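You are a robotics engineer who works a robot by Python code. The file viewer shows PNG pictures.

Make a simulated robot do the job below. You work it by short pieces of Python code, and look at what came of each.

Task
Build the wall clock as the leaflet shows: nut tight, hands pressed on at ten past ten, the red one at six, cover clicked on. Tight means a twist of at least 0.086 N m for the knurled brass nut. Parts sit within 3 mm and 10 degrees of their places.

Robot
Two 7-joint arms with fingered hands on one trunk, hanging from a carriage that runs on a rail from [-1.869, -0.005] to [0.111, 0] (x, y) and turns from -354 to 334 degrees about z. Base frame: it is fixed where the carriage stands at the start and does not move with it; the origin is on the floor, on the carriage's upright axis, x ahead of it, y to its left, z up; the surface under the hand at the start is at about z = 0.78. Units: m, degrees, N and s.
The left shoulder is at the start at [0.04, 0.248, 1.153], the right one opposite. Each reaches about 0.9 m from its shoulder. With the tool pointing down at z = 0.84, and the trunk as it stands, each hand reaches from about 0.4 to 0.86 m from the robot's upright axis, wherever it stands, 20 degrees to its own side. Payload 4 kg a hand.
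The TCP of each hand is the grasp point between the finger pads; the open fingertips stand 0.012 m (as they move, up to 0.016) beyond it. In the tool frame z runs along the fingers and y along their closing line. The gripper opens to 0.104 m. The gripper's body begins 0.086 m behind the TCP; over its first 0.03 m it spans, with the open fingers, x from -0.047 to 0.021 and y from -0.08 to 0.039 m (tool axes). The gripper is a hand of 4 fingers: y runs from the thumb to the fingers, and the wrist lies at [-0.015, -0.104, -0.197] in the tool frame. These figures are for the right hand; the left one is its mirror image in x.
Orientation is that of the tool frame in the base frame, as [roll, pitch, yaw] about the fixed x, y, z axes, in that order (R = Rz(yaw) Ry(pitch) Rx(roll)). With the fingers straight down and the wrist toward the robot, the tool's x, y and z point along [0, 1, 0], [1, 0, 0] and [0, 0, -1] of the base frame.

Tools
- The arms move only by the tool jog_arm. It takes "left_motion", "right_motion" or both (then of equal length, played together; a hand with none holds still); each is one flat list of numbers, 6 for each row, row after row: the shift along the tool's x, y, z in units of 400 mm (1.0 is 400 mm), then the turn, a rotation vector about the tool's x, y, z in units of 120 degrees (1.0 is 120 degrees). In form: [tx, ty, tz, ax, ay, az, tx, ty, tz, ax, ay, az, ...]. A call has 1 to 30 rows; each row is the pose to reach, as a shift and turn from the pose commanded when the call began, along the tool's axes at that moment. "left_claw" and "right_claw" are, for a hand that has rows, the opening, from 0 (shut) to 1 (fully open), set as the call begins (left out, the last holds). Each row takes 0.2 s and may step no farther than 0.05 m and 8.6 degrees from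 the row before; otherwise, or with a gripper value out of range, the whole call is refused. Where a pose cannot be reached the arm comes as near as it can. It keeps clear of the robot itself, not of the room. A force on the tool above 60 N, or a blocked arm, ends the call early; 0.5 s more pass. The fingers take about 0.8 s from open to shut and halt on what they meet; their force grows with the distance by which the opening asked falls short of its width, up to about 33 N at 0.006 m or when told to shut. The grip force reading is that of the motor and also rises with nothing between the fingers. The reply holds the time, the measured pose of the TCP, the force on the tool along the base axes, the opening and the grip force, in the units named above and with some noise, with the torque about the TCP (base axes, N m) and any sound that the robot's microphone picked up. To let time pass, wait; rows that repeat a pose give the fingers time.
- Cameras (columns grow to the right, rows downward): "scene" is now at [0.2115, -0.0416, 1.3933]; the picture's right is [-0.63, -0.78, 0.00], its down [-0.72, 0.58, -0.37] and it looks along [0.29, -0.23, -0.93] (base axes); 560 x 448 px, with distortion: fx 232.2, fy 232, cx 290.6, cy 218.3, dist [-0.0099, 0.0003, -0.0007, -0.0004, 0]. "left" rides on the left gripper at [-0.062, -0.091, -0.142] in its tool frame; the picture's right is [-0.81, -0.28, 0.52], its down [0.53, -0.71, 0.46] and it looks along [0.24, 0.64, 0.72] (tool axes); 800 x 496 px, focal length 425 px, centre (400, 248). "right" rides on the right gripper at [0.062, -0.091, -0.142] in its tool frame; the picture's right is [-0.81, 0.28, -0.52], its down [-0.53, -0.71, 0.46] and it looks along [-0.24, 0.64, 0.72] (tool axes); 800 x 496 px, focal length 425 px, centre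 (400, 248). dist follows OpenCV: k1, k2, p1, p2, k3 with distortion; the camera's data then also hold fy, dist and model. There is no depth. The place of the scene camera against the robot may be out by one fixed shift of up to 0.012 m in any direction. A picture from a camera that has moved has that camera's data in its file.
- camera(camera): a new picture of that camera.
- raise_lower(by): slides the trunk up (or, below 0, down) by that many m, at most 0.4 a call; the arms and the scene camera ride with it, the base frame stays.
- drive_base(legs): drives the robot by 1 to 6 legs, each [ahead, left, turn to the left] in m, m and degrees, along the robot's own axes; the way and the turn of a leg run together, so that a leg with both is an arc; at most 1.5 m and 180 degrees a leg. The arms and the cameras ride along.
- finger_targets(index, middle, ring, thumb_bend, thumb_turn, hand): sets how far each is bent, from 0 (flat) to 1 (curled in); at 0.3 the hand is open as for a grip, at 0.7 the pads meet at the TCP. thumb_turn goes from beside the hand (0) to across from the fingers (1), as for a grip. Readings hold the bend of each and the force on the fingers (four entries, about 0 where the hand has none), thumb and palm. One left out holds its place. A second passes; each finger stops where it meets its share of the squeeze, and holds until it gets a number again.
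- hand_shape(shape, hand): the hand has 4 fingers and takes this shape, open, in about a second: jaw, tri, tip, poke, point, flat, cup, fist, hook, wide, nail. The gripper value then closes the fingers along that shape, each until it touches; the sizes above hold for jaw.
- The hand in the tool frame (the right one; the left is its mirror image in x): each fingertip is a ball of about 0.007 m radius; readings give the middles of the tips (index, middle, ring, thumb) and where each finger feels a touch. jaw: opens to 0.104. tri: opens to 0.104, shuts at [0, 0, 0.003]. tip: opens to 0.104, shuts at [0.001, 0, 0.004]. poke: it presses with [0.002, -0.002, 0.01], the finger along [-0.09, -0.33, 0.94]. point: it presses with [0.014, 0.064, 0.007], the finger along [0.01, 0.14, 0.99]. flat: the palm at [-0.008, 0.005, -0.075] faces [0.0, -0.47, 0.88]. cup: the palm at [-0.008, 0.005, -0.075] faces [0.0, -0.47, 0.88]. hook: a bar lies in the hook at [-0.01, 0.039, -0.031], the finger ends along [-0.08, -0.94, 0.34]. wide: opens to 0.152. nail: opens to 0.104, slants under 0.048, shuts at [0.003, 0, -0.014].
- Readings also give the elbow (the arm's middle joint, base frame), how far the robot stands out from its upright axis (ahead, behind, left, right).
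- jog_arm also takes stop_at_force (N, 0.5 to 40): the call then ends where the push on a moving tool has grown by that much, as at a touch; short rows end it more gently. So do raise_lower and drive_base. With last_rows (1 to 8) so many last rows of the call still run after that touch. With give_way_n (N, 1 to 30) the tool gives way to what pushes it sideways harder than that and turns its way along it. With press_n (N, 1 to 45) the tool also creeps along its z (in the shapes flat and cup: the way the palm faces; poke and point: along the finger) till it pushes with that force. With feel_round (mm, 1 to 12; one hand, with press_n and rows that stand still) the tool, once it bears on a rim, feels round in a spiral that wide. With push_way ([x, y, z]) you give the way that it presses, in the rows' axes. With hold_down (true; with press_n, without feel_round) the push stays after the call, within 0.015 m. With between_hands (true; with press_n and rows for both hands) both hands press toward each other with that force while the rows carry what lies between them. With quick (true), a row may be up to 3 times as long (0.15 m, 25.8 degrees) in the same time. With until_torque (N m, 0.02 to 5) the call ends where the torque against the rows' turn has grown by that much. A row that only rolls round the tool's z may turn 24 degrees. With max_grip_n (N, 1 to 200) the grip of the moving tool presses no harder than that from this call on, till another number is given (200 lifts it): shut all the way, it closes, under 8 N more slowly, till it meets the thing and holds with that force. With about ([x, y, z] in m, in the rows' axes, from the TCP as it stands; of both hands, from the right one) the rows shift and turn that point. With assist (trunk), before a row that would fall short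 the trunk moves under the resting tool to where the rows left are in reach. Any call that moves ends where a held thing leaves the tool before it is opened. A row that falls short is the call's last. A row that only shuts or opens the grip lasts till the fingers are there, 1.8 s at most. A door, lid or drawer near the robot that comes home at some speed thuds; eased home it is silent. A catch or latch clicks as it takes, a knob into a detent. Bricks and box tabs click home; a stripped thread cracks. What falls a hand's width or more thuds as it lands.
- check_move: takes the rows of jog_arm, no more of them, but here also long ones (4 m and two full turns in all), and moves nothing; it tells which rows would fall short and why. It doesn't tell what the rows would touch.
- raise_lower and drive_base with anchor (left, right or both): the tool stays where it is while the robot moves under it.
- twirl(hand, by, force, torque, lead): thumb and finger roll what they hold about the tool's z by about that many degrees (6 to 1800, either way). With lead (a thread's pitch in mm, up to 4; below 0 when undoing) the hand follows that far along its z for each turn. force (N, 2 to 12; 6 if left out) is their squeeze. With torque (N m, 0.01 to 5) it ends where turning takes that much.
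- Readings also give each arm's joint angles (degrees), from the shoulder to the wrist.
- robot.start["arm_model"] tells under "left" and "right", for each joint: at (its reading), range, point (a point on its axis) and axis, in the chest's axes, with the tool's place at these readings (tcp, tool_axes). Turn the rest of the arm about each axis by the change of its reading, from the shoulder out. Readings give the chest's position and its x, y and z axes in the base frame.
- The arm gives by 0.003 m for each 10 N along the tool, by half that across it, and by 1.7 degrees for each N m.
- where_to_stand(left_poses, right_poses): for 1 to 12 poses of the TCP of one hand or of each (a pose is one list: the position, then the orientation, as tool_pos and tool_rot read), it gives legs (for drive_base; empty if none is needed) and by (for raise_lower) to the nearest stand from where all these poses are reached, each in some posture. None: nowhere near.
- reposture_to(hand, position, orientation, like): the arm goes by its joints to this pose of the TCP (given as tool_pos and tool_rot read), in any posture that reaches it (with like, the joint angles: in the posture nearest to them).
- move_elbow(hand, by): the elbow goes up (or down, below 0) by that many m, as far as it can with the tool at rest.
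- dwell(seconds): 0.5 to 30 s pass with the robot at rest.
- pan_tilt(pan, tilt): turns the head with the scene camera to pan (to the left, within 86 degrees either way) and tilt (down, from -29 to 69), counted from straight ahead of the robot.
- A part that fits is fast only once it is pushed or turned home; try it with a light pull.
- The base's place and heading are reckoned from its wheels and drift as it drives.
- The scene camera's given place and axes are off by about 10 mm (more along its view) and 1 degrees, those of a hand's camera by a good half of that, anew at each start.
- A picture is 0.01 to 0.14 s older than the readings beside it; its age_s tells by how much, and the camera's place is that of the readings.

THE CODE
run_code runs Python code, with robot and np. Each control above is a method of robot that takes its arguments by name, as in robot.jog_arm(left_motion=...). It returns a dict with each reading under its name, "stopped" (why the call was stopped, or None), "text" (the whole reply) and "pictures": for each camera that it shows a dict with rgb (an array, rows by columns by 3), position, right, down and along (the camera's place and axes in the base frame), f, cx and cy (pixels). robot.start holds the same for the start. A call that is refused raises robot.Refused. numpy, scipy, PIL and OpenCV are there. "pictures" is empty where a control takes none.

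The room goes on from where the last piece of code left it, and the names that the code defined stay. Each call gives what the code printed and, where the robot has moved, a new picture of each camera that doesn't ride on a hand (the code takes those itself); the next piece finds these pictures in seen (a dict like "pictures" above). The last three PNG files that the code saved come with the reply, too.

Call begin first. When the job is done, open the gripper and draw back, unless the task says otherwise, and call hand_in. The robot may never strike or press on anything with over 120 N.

Request:
begin()

```text
The code runs in /workdir/runs/start0.
t: 0.0
left_tool_pos: [0.4591, -0.0192, 1.0606]
left_tool_rot: [179.9, 0.0, 90.0]
left_contact_force: [-0.4, -0.2, 0.1]
left_ft_torque: [0.02, 0.03, 0.02]
left_grip_width: 0.1038
left_finger_force: 0.2
left_shape: jaw
left_bend: [0.3, 0.3, 0.3, 0.3, 0.97]
left_finger forces: [0.1, 0.0, 0.1, 0.0, 0.1, 0.0]
left_fingertips: [[-0.0047, 0.0578, 0.0027], [0.0116, 0.0588, 0.0035], [0.0279, 0.0603, 0.0001], [0.0005, -0.0592, 0.0022]]
left_joint angles: [76.8, 15.5, -61.4, 114.8, 46.8, -115.2, 76.5]
left_elbow: [0.3546, 0.3087, 1.0922]
right_tool_pos: [0.3791, -0.5355, 1.0868]
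right_tool_rot: [180.0, -0.1, 90.0]
right_contact_force: [-0.2, -0.2, -0.2]
right_ft_torque: [0.02, 0.02, -0.04]
right_grip_width: 0.1036
right_finger_force: 0.0
right_shape: jaw
right_bend: [0.3, 0.3, 0.3, 0.3, 0.97]
right_finger forces: [0.0, 0.0, 0.0, 0.0, 0.1, 0.0]
right_fingertips: [[0.0057, 0.0571, 0.0031], [-0.011, 0.0593, 0.0043], [-0.0283, 0.0588, 0.0001], [0.0003, -0.0596, 0.0029]]
right_joint angles: [-7.6, 61.9, 52.8, 117.3, 74.4, -102.8, 4.2]
right_elbow: [0.0428, -0.5454, 1.0206]
trunk travel left (down, up): [-0.275, 0.488]
robot x, y, heading: [0.0015, 0.0, 0.1]
stands out: [0.535, 0.094, 0.379, 0.625]
chest position: [-0.0001, 0.0007, 1.1531]
chest axes: [[1.0, 0.0, 0.0], [0.0, 1.0, 0.0], [0.0, 0.0, 1.0]]
head pan, tilt: [-39.0, 68.5]
at 0 s; pictures: scene
```

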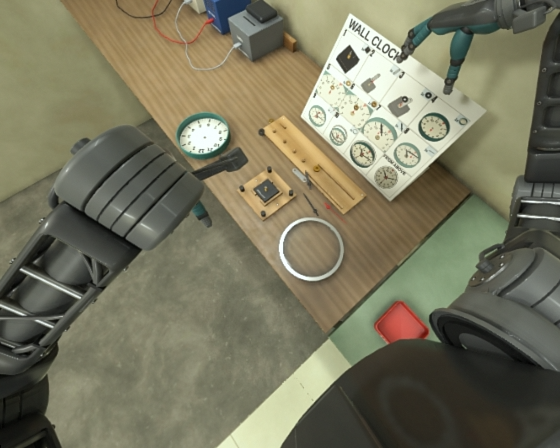

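```python
from PIL import Image
import cv2, time
print(robot.start.keys())
print({k:v for k,v in robot.start.items() if k not in('pictures','text')})
def snap(cam, name=None, scale=1):
    r=robot.camera(camera=cam)
    p=r['pictures'][cam]
    im=Image.fromarray(p['rgb'])
    if scale!=1: im=im.resize((int(im.width*scale),int(im.height*scale)),Image.LANCZOS)
    im.save(name or f'{cam}.png')
    return p
ps=snap('scene',scale=2.5)
pl=snap('left'); pr=snap('right')
for p in (ps,pl,pr): print({k:v for k,v in p.items() if k!='rgb'})
print([m for m in dir(robot) if not m.startswith('_')])
```

```text
dict_keys(['stopped', 'text', 't', 'left_tool_pos', 'left_tool_rot', 'left_contact_force', 'left_ft_torque', 'left_grip_width', 'left_finger_force', 'left_shape', 'left_bend', 'left_finger forces', 'left_fingertips', 'left_joint angles', 'left_elbow', 'right_tool_pos', 'right_tool_rot', 'right_contact_force', 'right_ft_torque', 'right_grip_width', 'right_finger_force', 'right_shape', 'right_bend', 'right_finger forces', 'right_fingertips', 'right_joint angles', 'right_elbow', 'trunk travel left (down, up)', 'robot x, y, heading', 'stands out', 'chest position', 'chest axes', 'head pan, tilt', 'pictures', 'arm_model'])
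{'stopped': None, 't': 0.0, 'left_tool_pos': [0.4591, -0.0192, 1.0606], 'left_tool_rot': [179.9, 0.0, 90.0], 'left_contact_force': [-0.4, -0.2, 0.1], 'left_ft_torque': [0.02, 0.03, 0.02], 'left_grip_width': 0.1038, 'left_finger_force': 0.2, 'left_shape': 'jaw', 'left_bend': [0.3, 0.3, 0.3, 0.3, 0.97], 'left_finger forces': [0.1, 0.0, 0.1, 0.0, 0.1, 0.0], 'left_fingertips': [[-0.0047, 0.0578, 0.0027], [0.0116, 0.0588, 0.0035], [0.0279, 0.0603, 0.0001], [0.0005, -0.0592, 0.0022]], 'left_joint angles': [76.8, 15.5, -61.4, 114.8, 46.8, -115.2, 76.5], 'left_elbow': [0.3546, 0.3087, 1.0922], 'right_tool_pos': [0.3791, -0.5355, 1.0868], 'right_tool_rot': [180.0, -0.1, 90.0], 'right_contact_force': [-0.2, -0.2, -0.2], 'right_ft_torque': [0.02, 0.02, -0.04], 'right_grip_width': 0.1036, 'right_finger_force': 0.0, 'right_shape': 'jaw', 'right_bend': [0.3, 0.3, 0.3, 0.3, 0.97], 'right_finger forces': [0.0, 0.0, 0.0, 0.0, 0.1, 0.0], 'right_fingertips': [[0.0057, 0.0571, 0.0031], [-0.011, 0.0593, 0.0043], [-0.0283, 0.0588, 0.0001], [0.0003, -0.0596, 0.0029]], 'right_joint angles': [-7.6, 61.9, 52.8, 117.3, 74.4, -102.8, 4.2], 'right_elbow': [0.0428, -0.5454, 1.0206], 'trunk travel left (down, up)': [-0.275, 0.488], 'robot x, y, heading': [0.0015, 0.0, 0.1], 'stands out': [0.535, 0.094, 0.379, 0.625], 'chest position': [-0.0001, 0.0007, 1.1531], 'chest axes': [[1.0, 0.0, 0.0], [0.0, 1.0, 0.0], [0.0, 0.0, 1.0]], 'head pan, tilt': [-39.0, 68.5], 'arm_model': {'left': {'at': [76.82, 15.47, -61.4, 114.77, 46.85, -115.17, 76.49], 'range': [[-66.0, 170.0], [-23.0, 147.0], [-147.0, 147.0], [2.0, 144.0], [-164.0, 164.0], [-115.0, 115.0], [-172.0, 172.0]], 'point': [[0.04, 0.1765, 0.0], [0.04, 0.2483, 0.0], [0.1313, 0.2742, -0.0214], [0.3548, 0.3088, -0.0586], [0.3756, 0.2064, -0.0069], [0.3548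, -0.004, 0.1047], [0.3879, -0.004, 0.0608]], 'axis': [[0.0, -1.0, 0.0], [0.228, 0.0, 0.9737], [-0.9384, -0.2668, 0.2197], [-0.0758, -0.4614, -0.8839], [0.087, 0.88, -0.4668], [-0.7765, -0.2336, -0.5852], [-0.6018, -0.0001, 0.7986]], 'slides': [False, False, False, False, False, False, False], 'tcp': [0.4593, -0.019, -0.0925], 'tool_axes': [[0.0, 1.0, 0.0001], [1.0, 0.0, 0.0], [0.0, 0.0001, -1.0]]}, 'right': {'at': [-7.55, 61.93, 52.8, 117.31, 74.37, -102.83, 4.23], 'range': [[-66.0, 170.0], [-23.0, 147.0], [-147.0, 147.0], [2.0, 144.0], [-164.0, 164.0], [-115.0, 115.0], [-172.0, 172.0]], 'point': [[0.04, -0.1765, 0.0], [0.04, -0.2483, 0.0], [0.034, -0.3342, -0.0454], [0.0412, -0.5461, -0.1323], [0.1216, -0.5674, -0.0506], [0.2753, -0.5502, 0.1317], [0.3084, -0.5502, 0.0877]], 'axis': [[0.0, -1.0, 0.0], [-0.9913, 0.0, 0.1314], [-0.0618, -0.8824, -0.4664], [-0.7195, -0.2845, 0.6336], [0.643, 0.0719, 0.7625], [0.059, -0.9973, 0.0443], [0.6017, 0.0001, -0.7987]], 'slides': [False, False, False, False, False, False, False], 'tcp': [0.3797, -0.5352, -0.0656], 'tool_axes': [[0.0, 1.0, 0.0001], [1.0, 0.0, -0.0001], [-0.0001, 0.0001, -1.0]]}}}
{'position': array([ 0.2115, -0.0416,  1.3933]), 'right': array([-0.6288, -0.7776,  0.    ]), 'down': array([-0.7233,  0.5848, -0.3672]), 'along': array([ 0.2855, -0.2309, -0.9301]), 'f': 232.2, 'cx': 290.6, 'cy': 218.3, 'fy': 232.0, 'dist': array([-0.0099,  0.0003, -0.0007, -0.0004,  0.    ]), 'model': 'radial', 'age_s': 0.1}
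{'position': array([ 0.3685, -0.0814,  1.2021]), 'right': array([-0.2747, -0.8104, -0.5176]), 'down': array([-0.7137,  0.5326, -0.455 ]), 'along': array([ 0.6444,  0.2443, -0.7246]), 'f': 424.7, 'cx': 400.0, 'cy': 248.0, 'age_s': 0.118}
{'position': array([ 0.2884, -0.4739,  1.228 ]), 'right': array([ 0.2748, -0.8103,  0.5175]), 'down': array([-0.7133, -0.5327, -0.4553]), 'along': array([ 0.6447, -0.244 , -0.7245]), 'f': 424.7, 'cx': 400.0, 'cy': 248.0, 'age_s': 0.123}
['Refused', 'start']
at 0 s; pictures: scene.png, left.png, right.png
```

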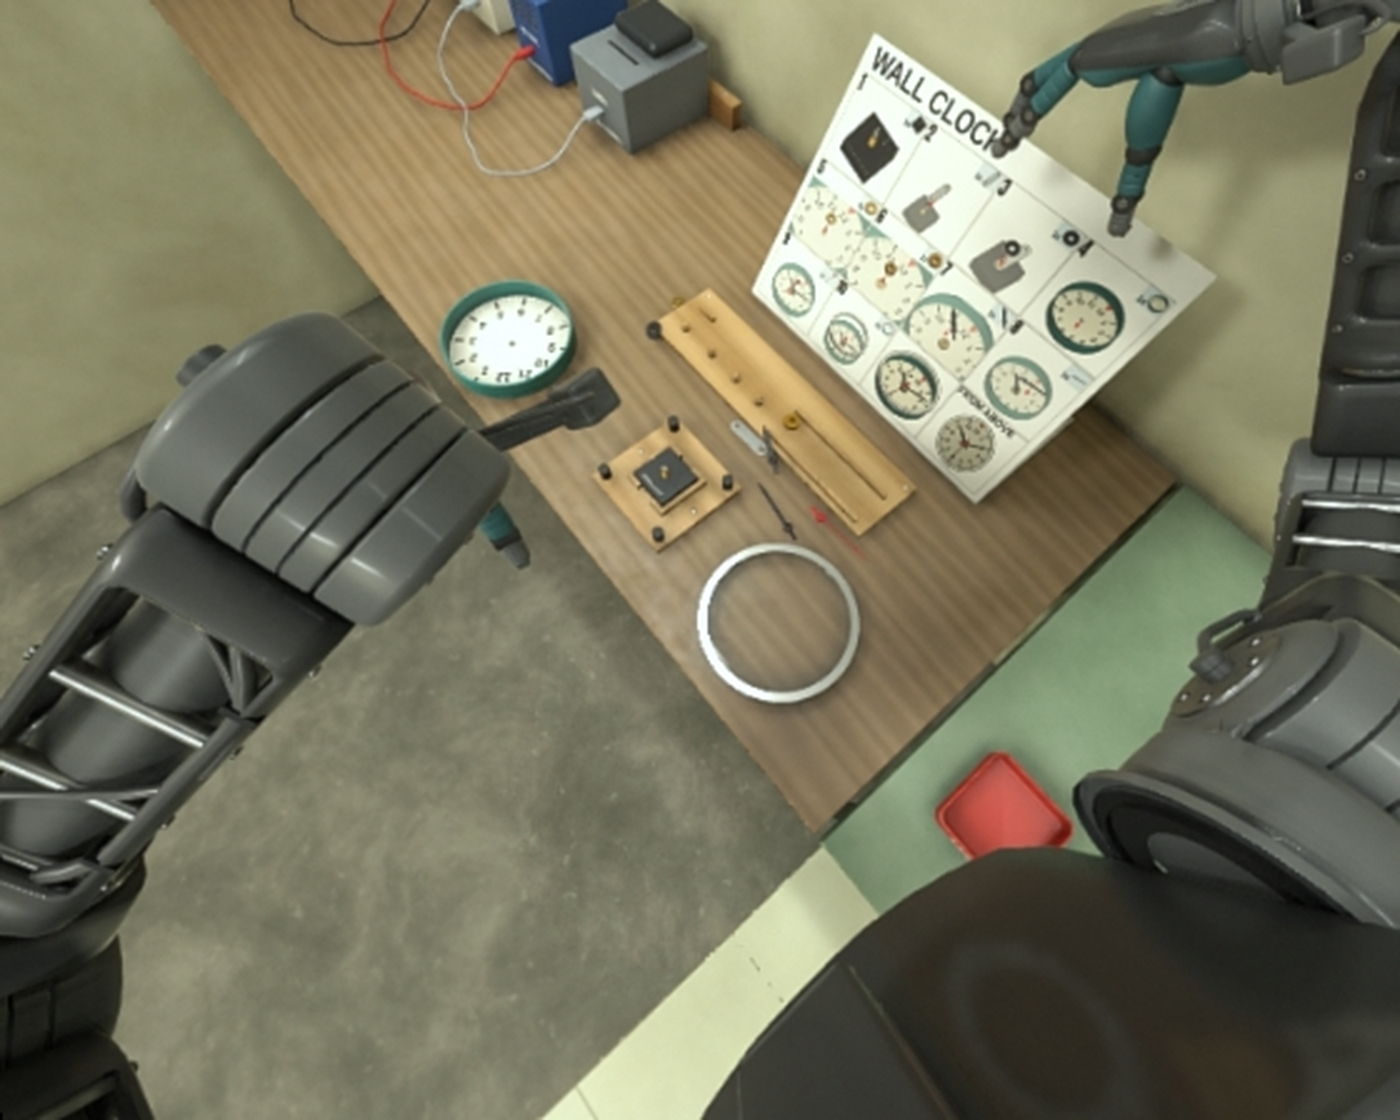

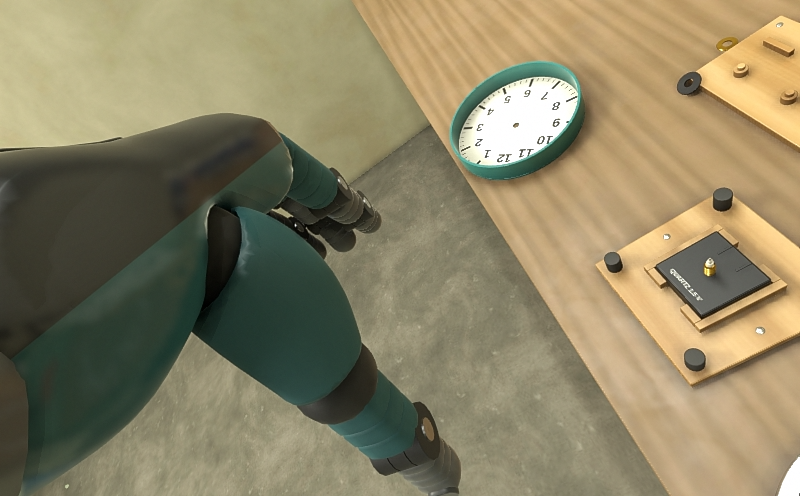

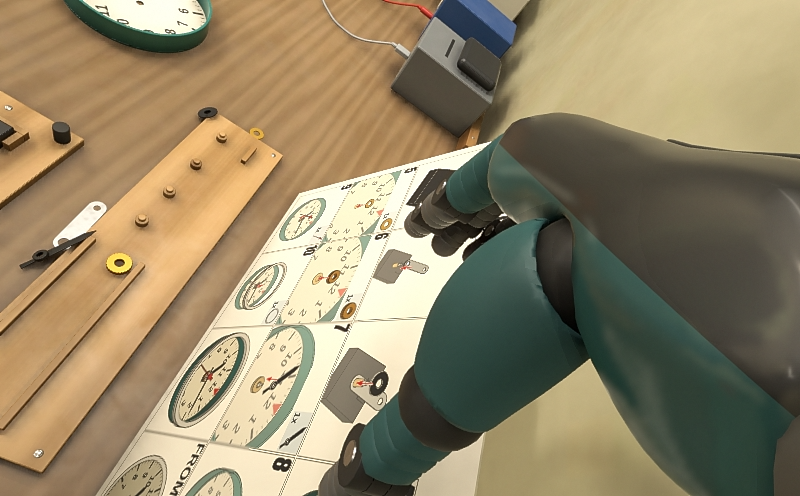

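```python
from scipy.spatial.transform import Rotation as Rot
np.set_printoptions(precision=4,suppress=True,linewidth=150)
S={'r':robot.start}
def upd(r):
    if r.get('left_tool_pos') is not None: S['r']=r
    return r
def Rm(rpy): return Rot.from_euler('xyz',rpy,degrees=True).as_matrix()
def rpy(R): return Rot.from_matrix(R).as_euler('xyz',degrees=True)
def pose(h):
    r=S['r']; return np.array(r[h+'_tool_pos']),Rm(r[h+'_tool_rot'])
def ray(p,u,v):
    if 'dist' in p:
        K=np.array([[p['f'],0,p['cx']],[0,p.get('fy',p['f']),p['cy']],[0,0,1]])
        x,y=cv2.undistortPoints(np.array([[[u,v]]],float),K,np.array(p['dist']))[0,0]
    else: x,y=(u-p['cx'])/p['f'],(v-p['cy'])/p['f']
    d=np.array(p['right'])*x+np.array(p['down'])*y+np.array(p['along'])
    return np.array(p['position']),d/np.linalg.norm(d)
def onz(p,u,v,z):
    o,d=ray(p,u,v); return o+d*(z-o[2])/d[2]
def proj(p,X):
    d=np.array(X)-p['position']; z=d@p['along']
    return np.array([p['cx']+p['f']*(d@p['right'])/z,p['cy']+p.get('fy',p['f'])*(d@p['down'])/z]).T
def tri(obs):
    A=np.zeros((3,3));b=np.zeros(3)
    for p,u,v in obs:
        o,d=ray(p,u,v);M=np.eye(3)-np.outer(d,d);A+=M;b+=M@o
    X=np.linalg.solve(A,b)
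    return X,[np.round(proj(p,X)-[u,v],1) for p,u,v in obs]
for n,(u,v) in dict(dial=(511,343),shaft=(664,470),ring=(779,622),rub=(654,330),wash=(678,302),nut=(792,421),hang=(748,438),hour=(771,450),mins=(778,512),sec=(822,516),lf1=(753,291),lf2=(976,501),corner=(818,835),corner2=(1180,482),edge=(150,0)).items():
    print(n,onz(ps,u/2.5,v/2.5,0.78))
print(tri([(pl,689,83),(pr,207,113),(ps,654/2.5,330/2.5)]))
print(tri([(pl,727,44),(pr,257,133),(ps,678/2.5,302/2.5)]))
print(tri([(pl,722,193),(pr,61,127)]))
print(tri([(pl,741,67),(pr,221,136)]))
print(tri([(pr,299,193),(ps,753/2.5,291/2.5)]))
```

```text
dial [ 0.8025 -0.1537  0.78  ]
shaft [ 0.5227 -0.197   0.78  ]
ring [ 0.2951 -0.1822  0.78  ]
rub [ 0.701  -0.3132  0.78  ]
wash [ 0.7193 -0.3673  0.78  ]
nut [ 0.4782 -0.3619  0.78  ]
hang [ 0.4937 -0.3037  0.78  ]
hour [ 0.4631 -0.3146  0.78  ]
mins [ 0.3949 -0.267   0.78  ]
sec [ 0.359  -0.3033  0.78  ]
lf1 [ 0.6701 -0.4594  0.78  ]
lf2 [ 0.2594 -0.4572  0.78  ]
corner [ 0.1145 -0.0753  0.78  ]
corner2 [ 0.1223 -0.6669  0.78  ]
edge [ 1.9154 -0.0471  0.78  ]
(array([ 0.6991, -0.3137,  0.7862]), [array([1.2, 6.8]), array([ 1.9, -2.9]), array([ 0.2, -1.1])])
(array([ 0.7242, -0.3727,  0.7786]), [array([-0.3,  6.4]), array([ 0.8, -1.9]), array([ 0.4, -1.4])])
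(array([ 0.5574, -0.2424,  0.8091]), [array([4.2, 6.7]), array([ 5.2, -4.8])])
(array([ 0.6716, -0.3488,  0.7978]), [array([3.1, 5.5]), array([ 3.2, -3.9])])
(array([ 0.6749, -0.4637,  0.7739]), [array([-0.1,  0.1]), array([ 0. , -0.2])])
at 0 s; pictures: none, as the robot has not moved
```

```python
def onx(p,u,v,x):
    o,d=ray(p,u,v); return o+d*(x-o[0])/d[0]
print(onx(ps,874/2.5,35/2.5,0.675),onx(ps,1216/2.5,275/2.5,0.26))
def Rdown(az):
    # tool pointing down, tool y (thumb->fingers) at azimuth az (deg)
    return Rm([180,0,90+az])
def rows_to(p0,R0,wps,step=0.03,ang=7.5):
    rows=[];pa,Ra=p0,R0
    for p1,R1 in wps:
        p1=np.array(p1,float)
        if R1 is None: R1=Ra
        rv=Rot.from_matrix(Ra.T@R1).as_rotvec()
        n=max(1,int(np.ceil(max(np.linalg.norm(p1-pa)/step,np.degrees(np.linalg.norm(rv))/ang)-1e-9)))
        for i in range(1,n+1):
            s=i/n
            rows.append((pa+(p1-pa)*s,Ra@Rot.from_rotvec(rv*s).as_matrix()))
        pa,Ra=p1,R1
    return rows
def enc(p0,R0,rows):
    out=[]
    for p,R in rows:
        out+=list(R0.T@(p-p0)/0.4)+list(np.degrees(Rot.from_matrix(R0.T@R).as_rotvec())/120)
    return [float(x) for x in out]
CMD={h:pose(h) for h in('left','right')}
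def brief(h,r=None):
    r=r or S['r']
    print(h,'t',r['t'],'pos',r[h+'_tool_pos'],'rot',r[h+'_tool_rot'],'F',r[h+'_contact_force'],'T',r[h+'_ft_torque'],'w',r[h+'_grip_width'],'ff',r[h+'_finger_force'],'stopped:',r['stopped'])
def chk(h,p,R=None):
    p0,R0=pose(h)
    if R is None:R=R0
    r=robot.check_move(**{h+'_motion':enc(p0,R0,[(np.array(p,float),R)])})
    print(r['text'])
def camlook(h,C,T,roll_up):
    pass
chk('left',[0.52,-0.30,0.99],Rdown(-90))
chk('right',[0.30,-0.35,1.15],Rdown(0))
```

```text
[ 0.675  -0.6159  1.0272] [ 0.26   -0.6681  0.9871]
every row is in reach
left fingertips at the last pose, as now bent (base frame): [[0.514, -0.358, 0.987], [0.531, -0.359, 0.986], [0.548, -0.36, 0.99], [0.52, -0.241, 0.988]]
every row is in reach
right fingertips at the last pose, as now bent (base frame): [[0.359, -0.344, 1.147], [0.36, -0.361, 1.146], [0.36, -0.378, 1.15], [0.242, -0.35, 1.148]]
at 0 s; pictures: scene
```

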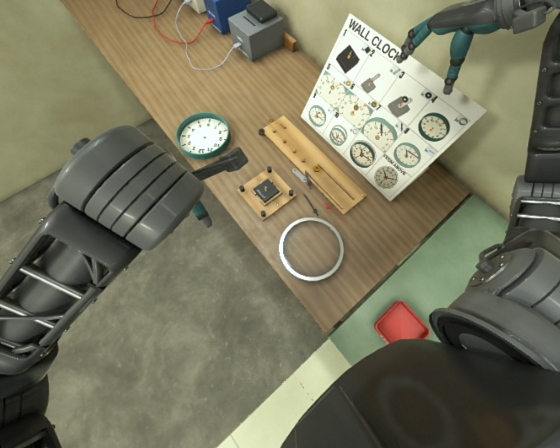

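```python
def go(h,wps,claw=None,step=0.03,ang=7.5,quiet=False,hold=0,**kw):
    p0,R0=CMD[h]
    rows=rows_to(p0,R0,wps,step,ang)
    rows+= [rows[-1]]*hold
    r=None
    while rows:
        ch,rows=rows[:30],rows[30:]
        p0,R0=CMD[h]
        a={h+'_motion':enc(p0,R0,ch)}
        if claw is not None:a[h+'_claw']=claw
        r=upd(robot.jog_arm(**a,**kw))
        pm,Rmm=pose(h)
        if r['stopped'] or 'press_n' in kw or 'give_way_n' in kw:
            CMD[h]=(pm,Rmm)
            if r['stopped']: break
        else:
            CMD[h]=ch[-1]
    if not quiet:
        brief(h,r)
        extra=[l for l in r['text'].split('\n') if not any(l.startswith(k) for k in('t:','left_','right_','trunk travel','robot x','stands out','chest','head pan'))]
        if extra: print(extra)
    return r
def mv(h,p,R=None,**kw): return go(h,[(p,R)],**kw)
def Rx(a): return Rot.from_euler('x',a,degrees=True).as_matrix()
def Ry(a): return Rot.from_euler('y',a,degrees=True).as_matrix()
def Rz(a): return Rot.from_euler('z',a,degrees=True).as_matrix()
CMD['left']=(pose('left')[0],Rdown(0));CMD['right']=(pose('right')[0],Rdown(0))
mv('right',[0.25,-0.50,1.15])
Rv=Rx(-20)@Rdown(-80)
chk('left',[0.58,-0.33,1.0],Rv)
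r=mv('left',[0.58,-0.33,1.0],Rv)
print(r['text'])
p=snap('left',scale=2)
```

```text
right t 1.6 pos [0.2525, -0.4998, 1.1519] rot [179.9, 0.0, 90.0] F [-0.1, 0.2, 0.1] T [0.01, 0.0, -0.04] w 0.1035 ff 0.1 stopped: None
["right joints allow a turn about the tool's z of: [50.0, -80.0]"]
left hand would fall short: row 1 (row 1: joint 2 at its end (1 is at the shoulder); short by 0.004 m and 1.0 degrees; no clear posture reaches the last pose from here; it does with the tool turned by [5.0, -28.0, 10.0] degrees about the base axes; with assist the robot looks for a place from which the rows are in reach)
left fingertips at the last pose, as now bent (base frame): [[0.584, -0.385, 1.016], [0.601, -0.384, 1.015], [0.618, -0.381, 1.018], [0.57, -0.276, 0.978]]
left t 4.7 pos [0.5787, -0.3264, 1.0011] rot [160.5, 3.5, 10.4] F [-0.5, -0.3, 0.2] T [-0.02, -0.01, 0.02] w 0.1038 ff 0.0 stopped: None
['left hand out of reach, approached as far as the arm can: row 12 (row 12: joint 2 at its end (1 is at the shoulder); short by 0.005 m and 1.0 degrees)', "left joints allow a turn about the tool's z of: [0.0, -60.0]"]
t: 4.7
left_tool_pos: [0.5787, -0.3264, 1.0011]
left_tool_rot: [160.5, 3.5, 10.4]
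left_contact_force: [-0.5, -0.3, 0.2]
left_ft_torque: [-0.02, -0.01, 0.02]
left_grip_width: 0.1038
left_finger_force: 0.0
left_shape: jaw
left_bend: [0.3, 0.3, 0.3, 0.3, 0.97]
left_finger forces: [0.0, 0.0, 0.1, 0.1, 0.0, 0.1]
left_fingertips: [[-0.0047, 0.0578, 0.0027], [0.0116, 0.0588, 0.0035], [0.0279, 0.0603, 0.0001], [0.0005, -0.0592, 0.0022]]
left_joint angles: [85.4, -23.5, -76.7, 27.7, 111.0, -47.3, -41.1]
left_elbow: [0.3249, 0.0883, 1.1386]
left hand out of reach, approached as far as the arm can: row 12 (row 12: joint 2 at its end (1 is at the shoulder); short by 0.005 m and 1.0 degrees)
right_tool_pos: [0.2521, -0.4997, 1.1521]
right_tool_rot: [180.0, -0.1, 90.0]
right_contact_force: [-0.6, 0.2, 0.5]
right_ft_torque: [0.01, 0.0, 0.0]
right_grip_width: 0.1035
right_finger_force: 0.1
right_shape: jaw
right_bend: [0.3, 0.3, 0.3, 0.3, 0.97]
right_finger forces: [0.0, 0.0, 0.1, 0.0, 0.0, 0.0]
right_fingertips: [[0.0057, 0.0571, 0.0031], [-0.011, 0.0593, 0.0043], [-0.0283, 0.0588, 0.0001], [0.0003, -0.0596, 0.0029]]
right_joint angles: [-32.4, 61.0, 92.4, 129.1, 95.3, -112.2, 10.9]
right_elbow: [-0.032, -0.5476, 1.0465]
left joints allow a turn about the tool's z of: [0.0, -60.0]
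trunk travel left (down, up): [-0.275, 0.488]
robot x, y, heading: [0.0015, 0.0, 0.1]
stands out: [0.634, 0.101, 0.323, 0.607]
chest position: [0.0002, -0.0007, 1.1561]
chest axes: [[1.0, 0.0001, 0.0], [-0.0001, 1.0, 0.0001], [0.0, -0.0001, 1.0]]
head pan, tilt: [-39.0, 68.5]
at 5 s; pictures: scene, left.png
```

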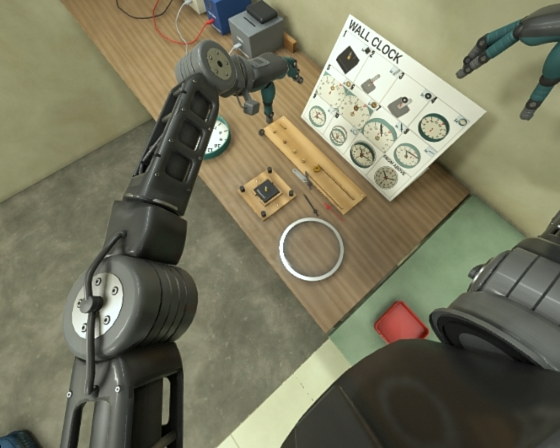

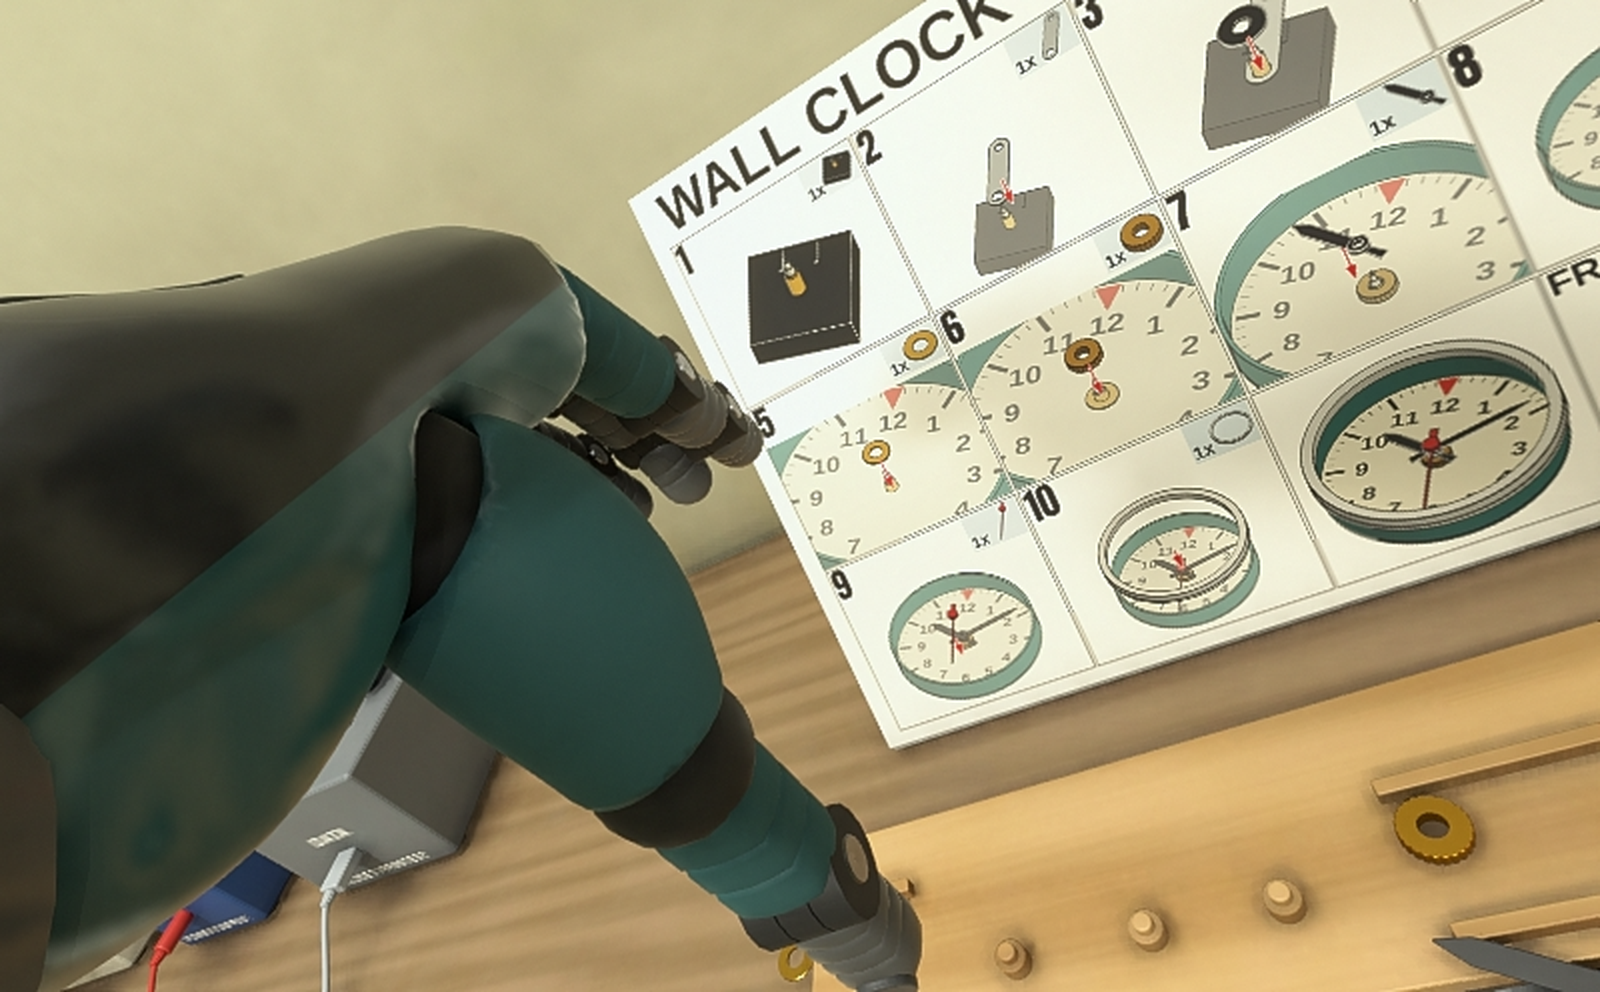

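```python
pL1=p
CMD['left']=pose('left')
r=upd(robot.drive_base(legs=[[0,0,-30]],anchor='both'))
print(r['text'])
for h in CMD: CMD[h]=pose(h)
chk('left',[0.47,-0.34,1.02],Rx(-25)@Rdown(-85))
```

```text
t: 9.5
left_tool_pos: [0.5796, -0.3217, 1.0015]
left_tool_rot: [160.4, 3.5, 10.9]
left_contact_force: [-0.2, -0.2, -0.6]
left_ft_torque: [0.03, 0.01, 0.01]
left_grip_width: 0.1038
left_finger_force: 0.1
left_shape: jaw
left_bend: [0.3, 0.3, 0.3, 0.3, 0.97]
left_finger forces: [0.0, 0.1, 0.0, 0.0, 0.1, 0.0]
left_fingertips: [[-0.0047, 0.0578, 0.0027], [0.0116, 0.0588, 0.0035], [0.0279, 0.0603, 0.0001], [0.0005, -0.0592, 0.0022]]
left_joint angles: [94.5, 33.0, -95.5, 83.7, 96.1, -30.8, 1.7]
left_elbow: [0.4849, 0.187, 1.1647]
right_tool_pos: [0.2548, -0.4995, 1.1515]
right_tool_rot: [180.0, -0.2, 90.4]
right_contact_force: [0.0, 1.3, 0.6]
right_ft_torque: [-0.03, 0.01, 0.01]
right_grip_width: 0.1035
right_finger_force: 0.0
right_shape: jaw
right_bend: [0.3, 0.3, 0.3, 0.3, 0.97]
right_finger forces: [0.1, 0.0, 0.0, 0.0, 0.0, 0.0]
right_fingertips: [[0.0057, 0.0571, 0.0031], [-0.011, 0.0593, 0.0043], [-0.0283, 0.0588, 0.0001], [0.0003, -0.0596, 0.0029]]
right_joint angles: [-40.9, 103.2, 69.6, 114.2, 105.9, -73.8, 9.2]
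right_elbow: [-0.1763, -0.5401, 1.2139]
trunk travel left (down, up): [-0.267, 0.496]
robot x, y, heading: [0.0012, -0.0018, -29.4]
stands out: [0.733, 0.094, 0.472, 0.63]
chest position: [0.0, -0.0, 1.1456]
chest axes: [[0.8694, -0.4941, -0.0001], [0.4941, 0.8694, 0.0], [0.0001, -0.0001, 1.0]]
head pan, tilt: [-39.0, 68.5]
every row is in reach
left fingertips at the last pose, as now bent (base frame): [[0.47, -0.395, 1.041], [0.487, -0.394, 1.04], [0.504, -0.392, 1.044], [0.466, -0.288, 0.993]]
at 9 s; pictures: scene
```

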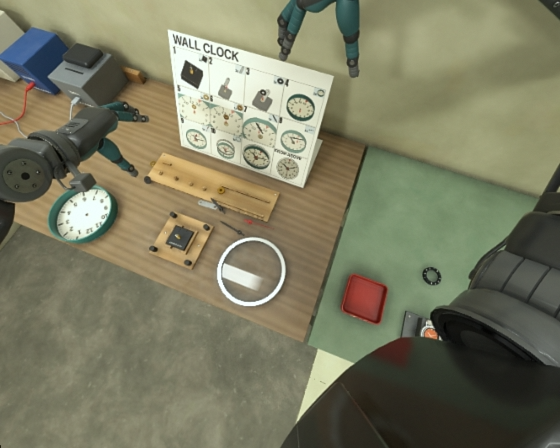

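```python
mv('left',[0.49,-0.36,1.03],Rx(-32)@Rdown(-85))
pL2=snap('left','a.png',2)
mv('left',[0.44,-0.38,0.96],Rx(-32)@Rdown(-85))
pL3=snap('left','b.png',2)
```

```text
left t 10.8 pos [0.4903, -0.3596, 1.0301] rot [148.0, 2.6, 4.4] F [0.1, 0.7, 0.9] T [-0.04, 0.0, 0.03] w 0.1038 ff 0.1 stopped: None
["left joints allow a turn about the tool's z of: [0.0, 0.0]"]
left t 11.8 pos [0.4431, -0.3795, 0.9592] rot [148.1, 2.7, 4.5] F [0.1, -0.2, -0.2] T [0.01, 0.02, 0.02] w 0.1038 ff 0.0 stopped: None
["left joints allow a turn about the tool's z of: [10.0, -170.0]"]
at 12 s; pictures: scene, a.png, b.png
```

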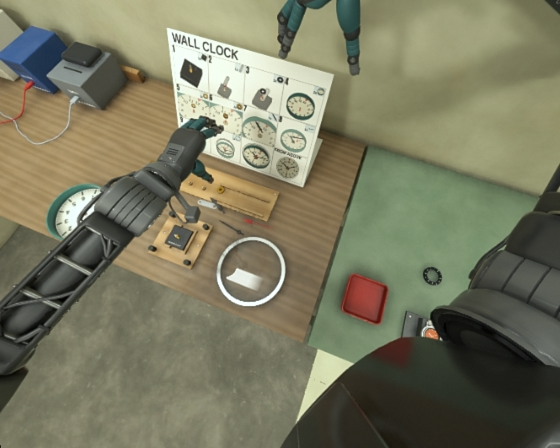

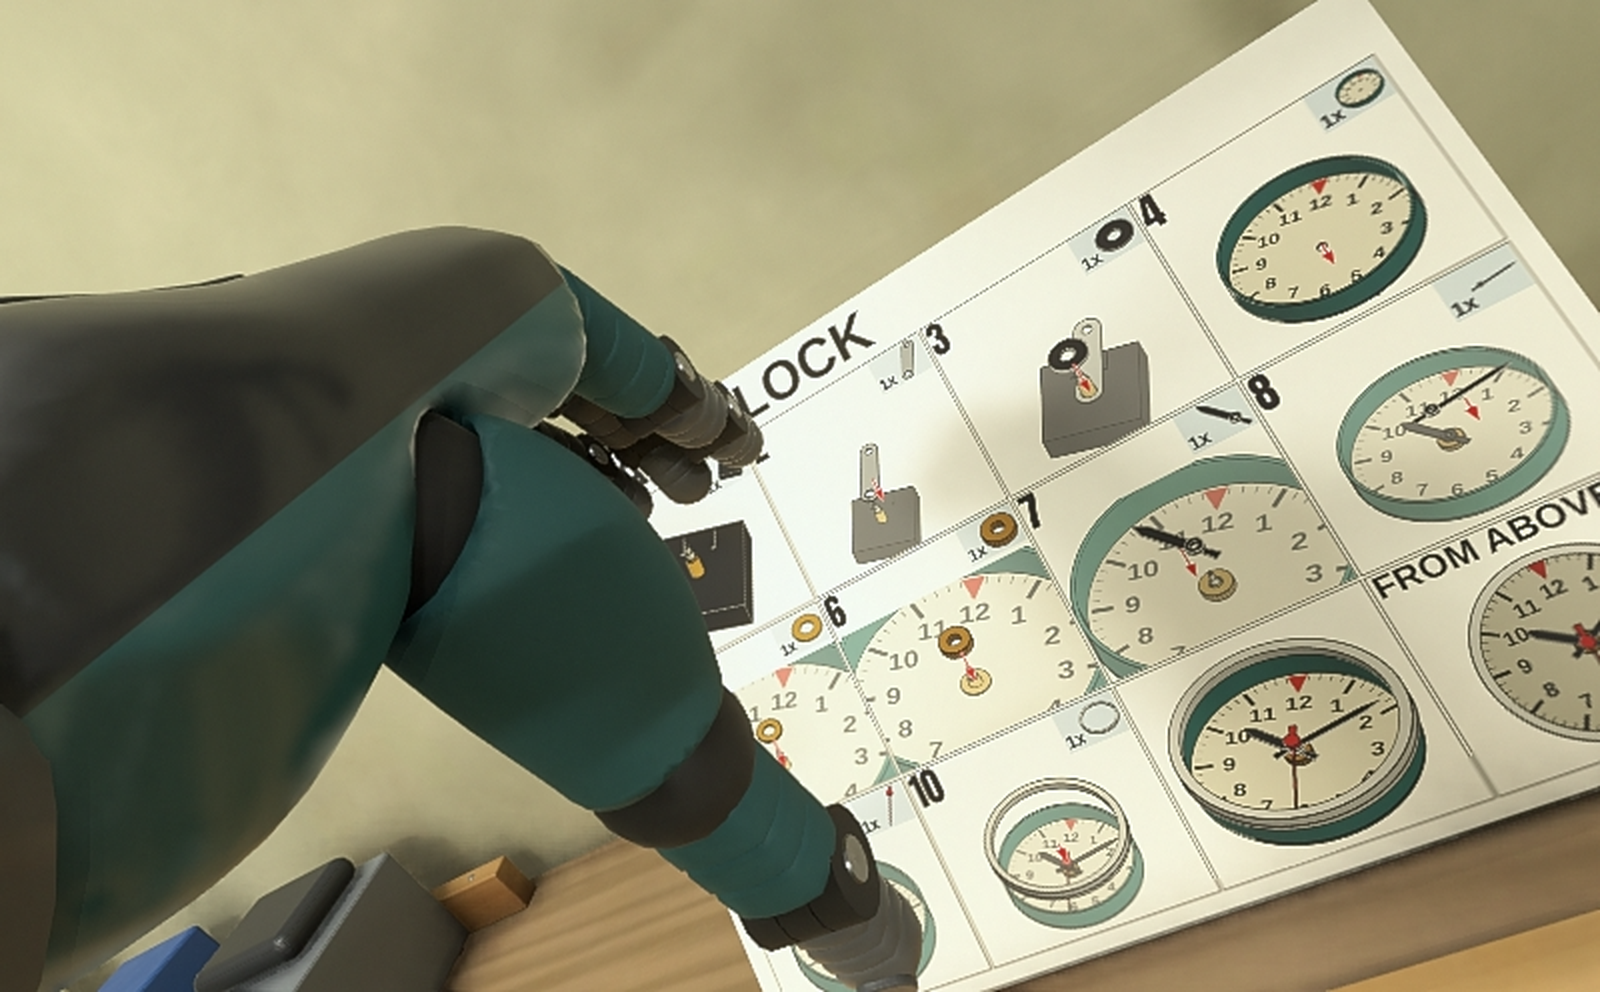

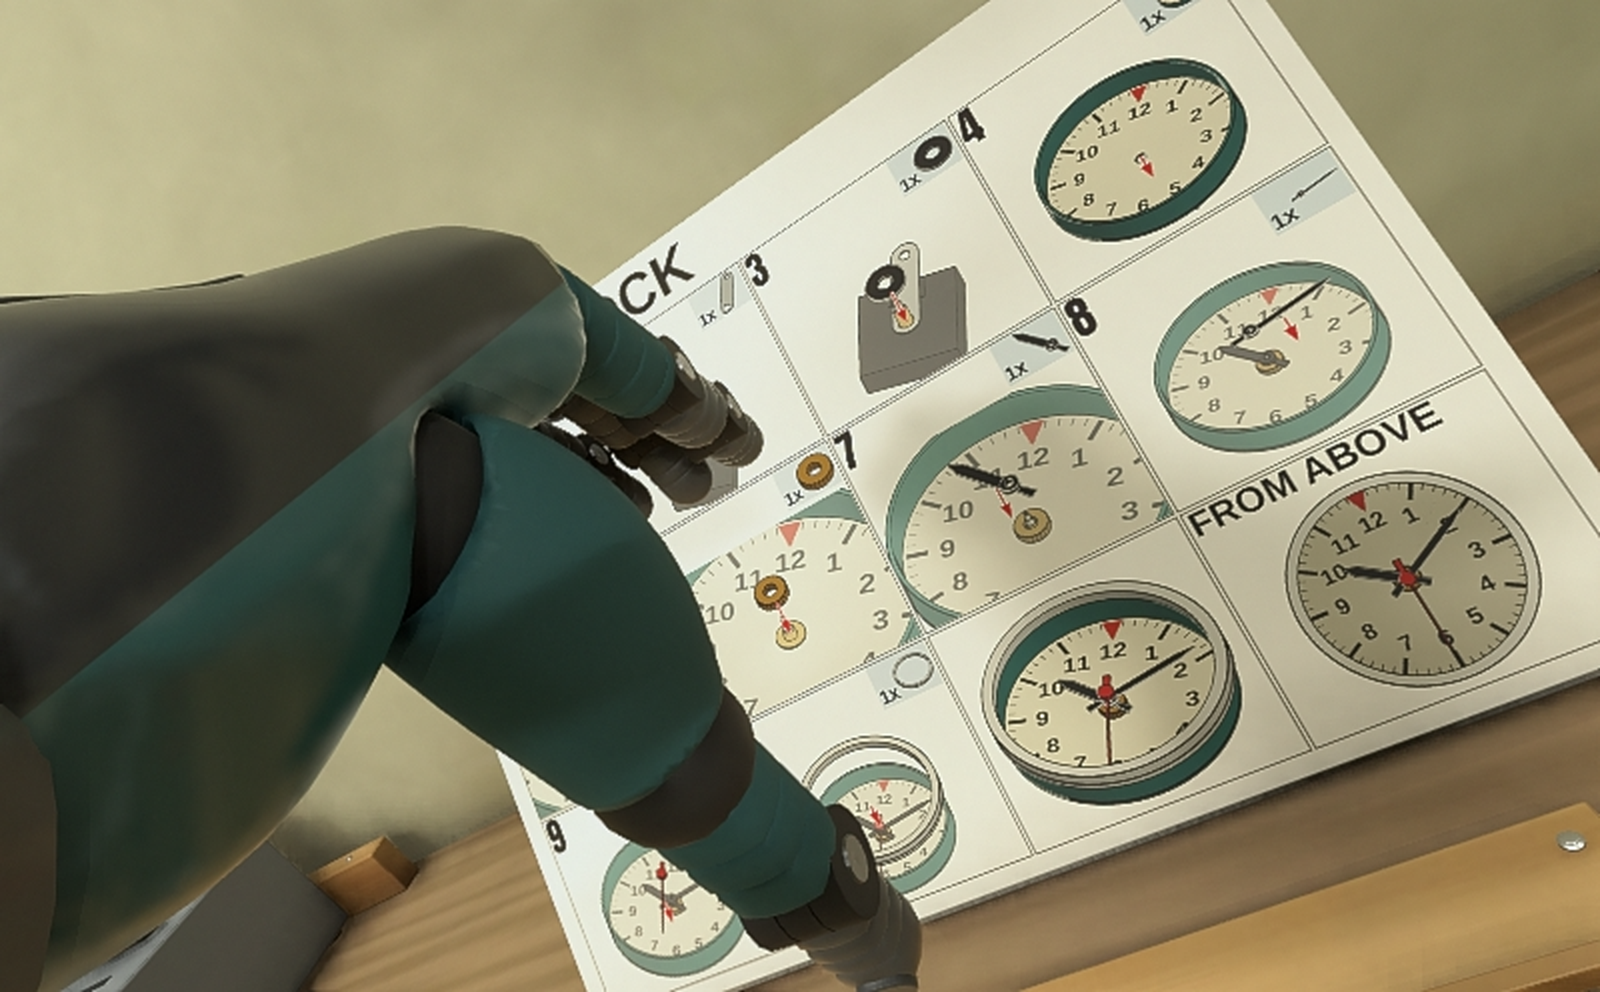

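```python
mv('left',[0.52,-0.27,0.95],Rdown(-50))
r=upd(robot.hand_shape(shape='nail',hand='left'))
print(r['left_fingertips'],r['left_grip_width'])
LOG=[]
def shot(h,name=None,scale=2):
    r=upd(robot.camera(camera=h)); p=r['pictures'][h]
    p['tp']=np.array(S['r'][h+'_tool_pos']);p['tR']=Rm(S['r'][h+'_tool_rot']);p['h']=h;p['tips']=S['r'][h+'_fingertips']
    LOG.append(p);p['i']=len(LOG)-1
    if name:
        im=Image.fromarray(p['rgb']); im.resize((int(im.width*scale),int(im.height*scale)),Image.LANCZOS).save(name)
    return p
mv('left',[0.53,-0.25,0.88],Rdown(-50))
p=shot('left','a.png');print(p['i'],p['tp'])
mv('left',[0.47,-0.30,0.86],Rdown(-50))
p=shot('left','b.png');print(p['i'],p['tp'])
mv('left',[0.72,-0.32,0.86],Rdown(-50))
p=shot('left','c.png');print(p['i'],p['tp'])
print(S['r']['text'])
```

```text
left t 13.7 pos [0.5222, -0.2706, 0.9502] rot [179.9, -0.1, 40.3] F [0.5, -0.1, -0.1] T [0.02, -0.01, 0.02] w 0.1038 ff 0.1 stopped: None
["left joints allow a turn about the tool's z of: [130.0, -140.0]"]
[[0.0004, 0.0587, 0.0033], [0.0089, -0.0033, -0.0451], [0.0244, -0.0073, -0.0512], [0.0005, -0.0592, 0.0022]] 0.1034
left t 15.8 pos [0.5318, -0.2495, 0.8796] rot [179.8, -0.1, 40.2] F [-0.7, 0.4, -0.9] T [0.01, -0.01, -0.01] w 0.1042 ff 0.1 stopped: None
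["left joints allow a turn about the tool's z of: [140.0, -150.0]"]
0 [ 0.5318 -0.2495  0.8796]
left t 17.0 pos [0.4714, -0.3014, 0.861] rot [179.8, -0.2, 40.2] F [0.2, -0.2, 0.8] T [0.0, -0.02, -0.04] w 0.1042 ff 0.0 stopped: None
["left joints allow a turn about the tool's z of: [140.0, -140.0]"]
1 [ 0.4714 -0.3014  0.861 ]
left t 19.7 pos [0.7222, -0.3198, 0.8616] rot [-180.0, -0.1, 40.2] F [-0.2, -0.5, -0.9] T [0.0, -0.05, 0.02] w 0.1042 ff 0.1 stopped: None
["left joints allow a turn about the tool's z of: [10.0, -40.0]"]
2 [ 0.7222 -0.3198  0.8616]
t: 19.7
left_tool_pos: [0.7222, -0.3198, 0.8616]
left_tool_rot: [-180.0, -0.1, 40.2]
left_contact_force: [-0.2, -0.5, -0.9]
left_ft_torque: [0.0, -0.05, 0.02]
left_grip_width: 0.1042
left_finger_force: 0.1
left_shape: nail
left_bend: [0.3, 0.93, 0.95, 0.3, 0.97]
left_finger forces: [0.0, 0.1, 0.0, 0.1, 0.0, 0.0]
left_fingertips: [[0.0, 0.0581, 0.0019], [0.0089, -0.0033, -0.0468], [0.0244, -0.007, -0.0552], [0.0, -0.0599, 0.0019]]
left_joint angles: [81.0, 4.9, -83.9, 29.5, 77.4, -47.9, 5.8]
left_elbow: [0.4361, 0.032, 1.098]
right_tool_pos: [0.2548, -0.4994, 1.1515]
right_tool_rot: [180.0, -0.2, 90.4]
right_contact_force: [-0.1, -0.2, 0.5]
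right_ft_torque: [0.01, -0.01, 0.03]
right_grip_width: 0.1035
right_finger_force: 0.0
right_shape: jaw
right_bend: [0.3, 0.3, 0.3, 0.3, 0.97]
right_finger forces: [0.1, 0.0, 0.0, 0.0, 0.0, 0.1]
right_fingertips: [[0.0057, 0.0571, 0.0031], [-0.011, 0.0593, 0.0043], [-0.0283, 0.0588, 0.0001], [0.0003, -0.0596, 0.0029]]
right_joint angles: [-41.3, 103.3, 70.3, 114.0, 106.0, -74.1, 9.2]
right_elbow: [-0.1752, -0.5405, 1.2124]
left joints allow a turn about the tool's z of: [10.0, -40.0]
trunk travel left (down, up): [-0.262, 0.501]
robot x, y, heading: [0.0012, -0.0018, -29.4]
stands out: [0.851, 0.094, 0.316, 0.63]
chest position: [0.0001, 0.0007, 1.1423]
chest axes: [[0.8694, -0.4941, -0.0001], [0.4941, 0.8694, 0.0001], [0.0, -0.0001, 1.0]]
head pan, tilt: [-39.0, 68.5]
at 20 s; pictures: scene, a.png, b.png, c.png
```

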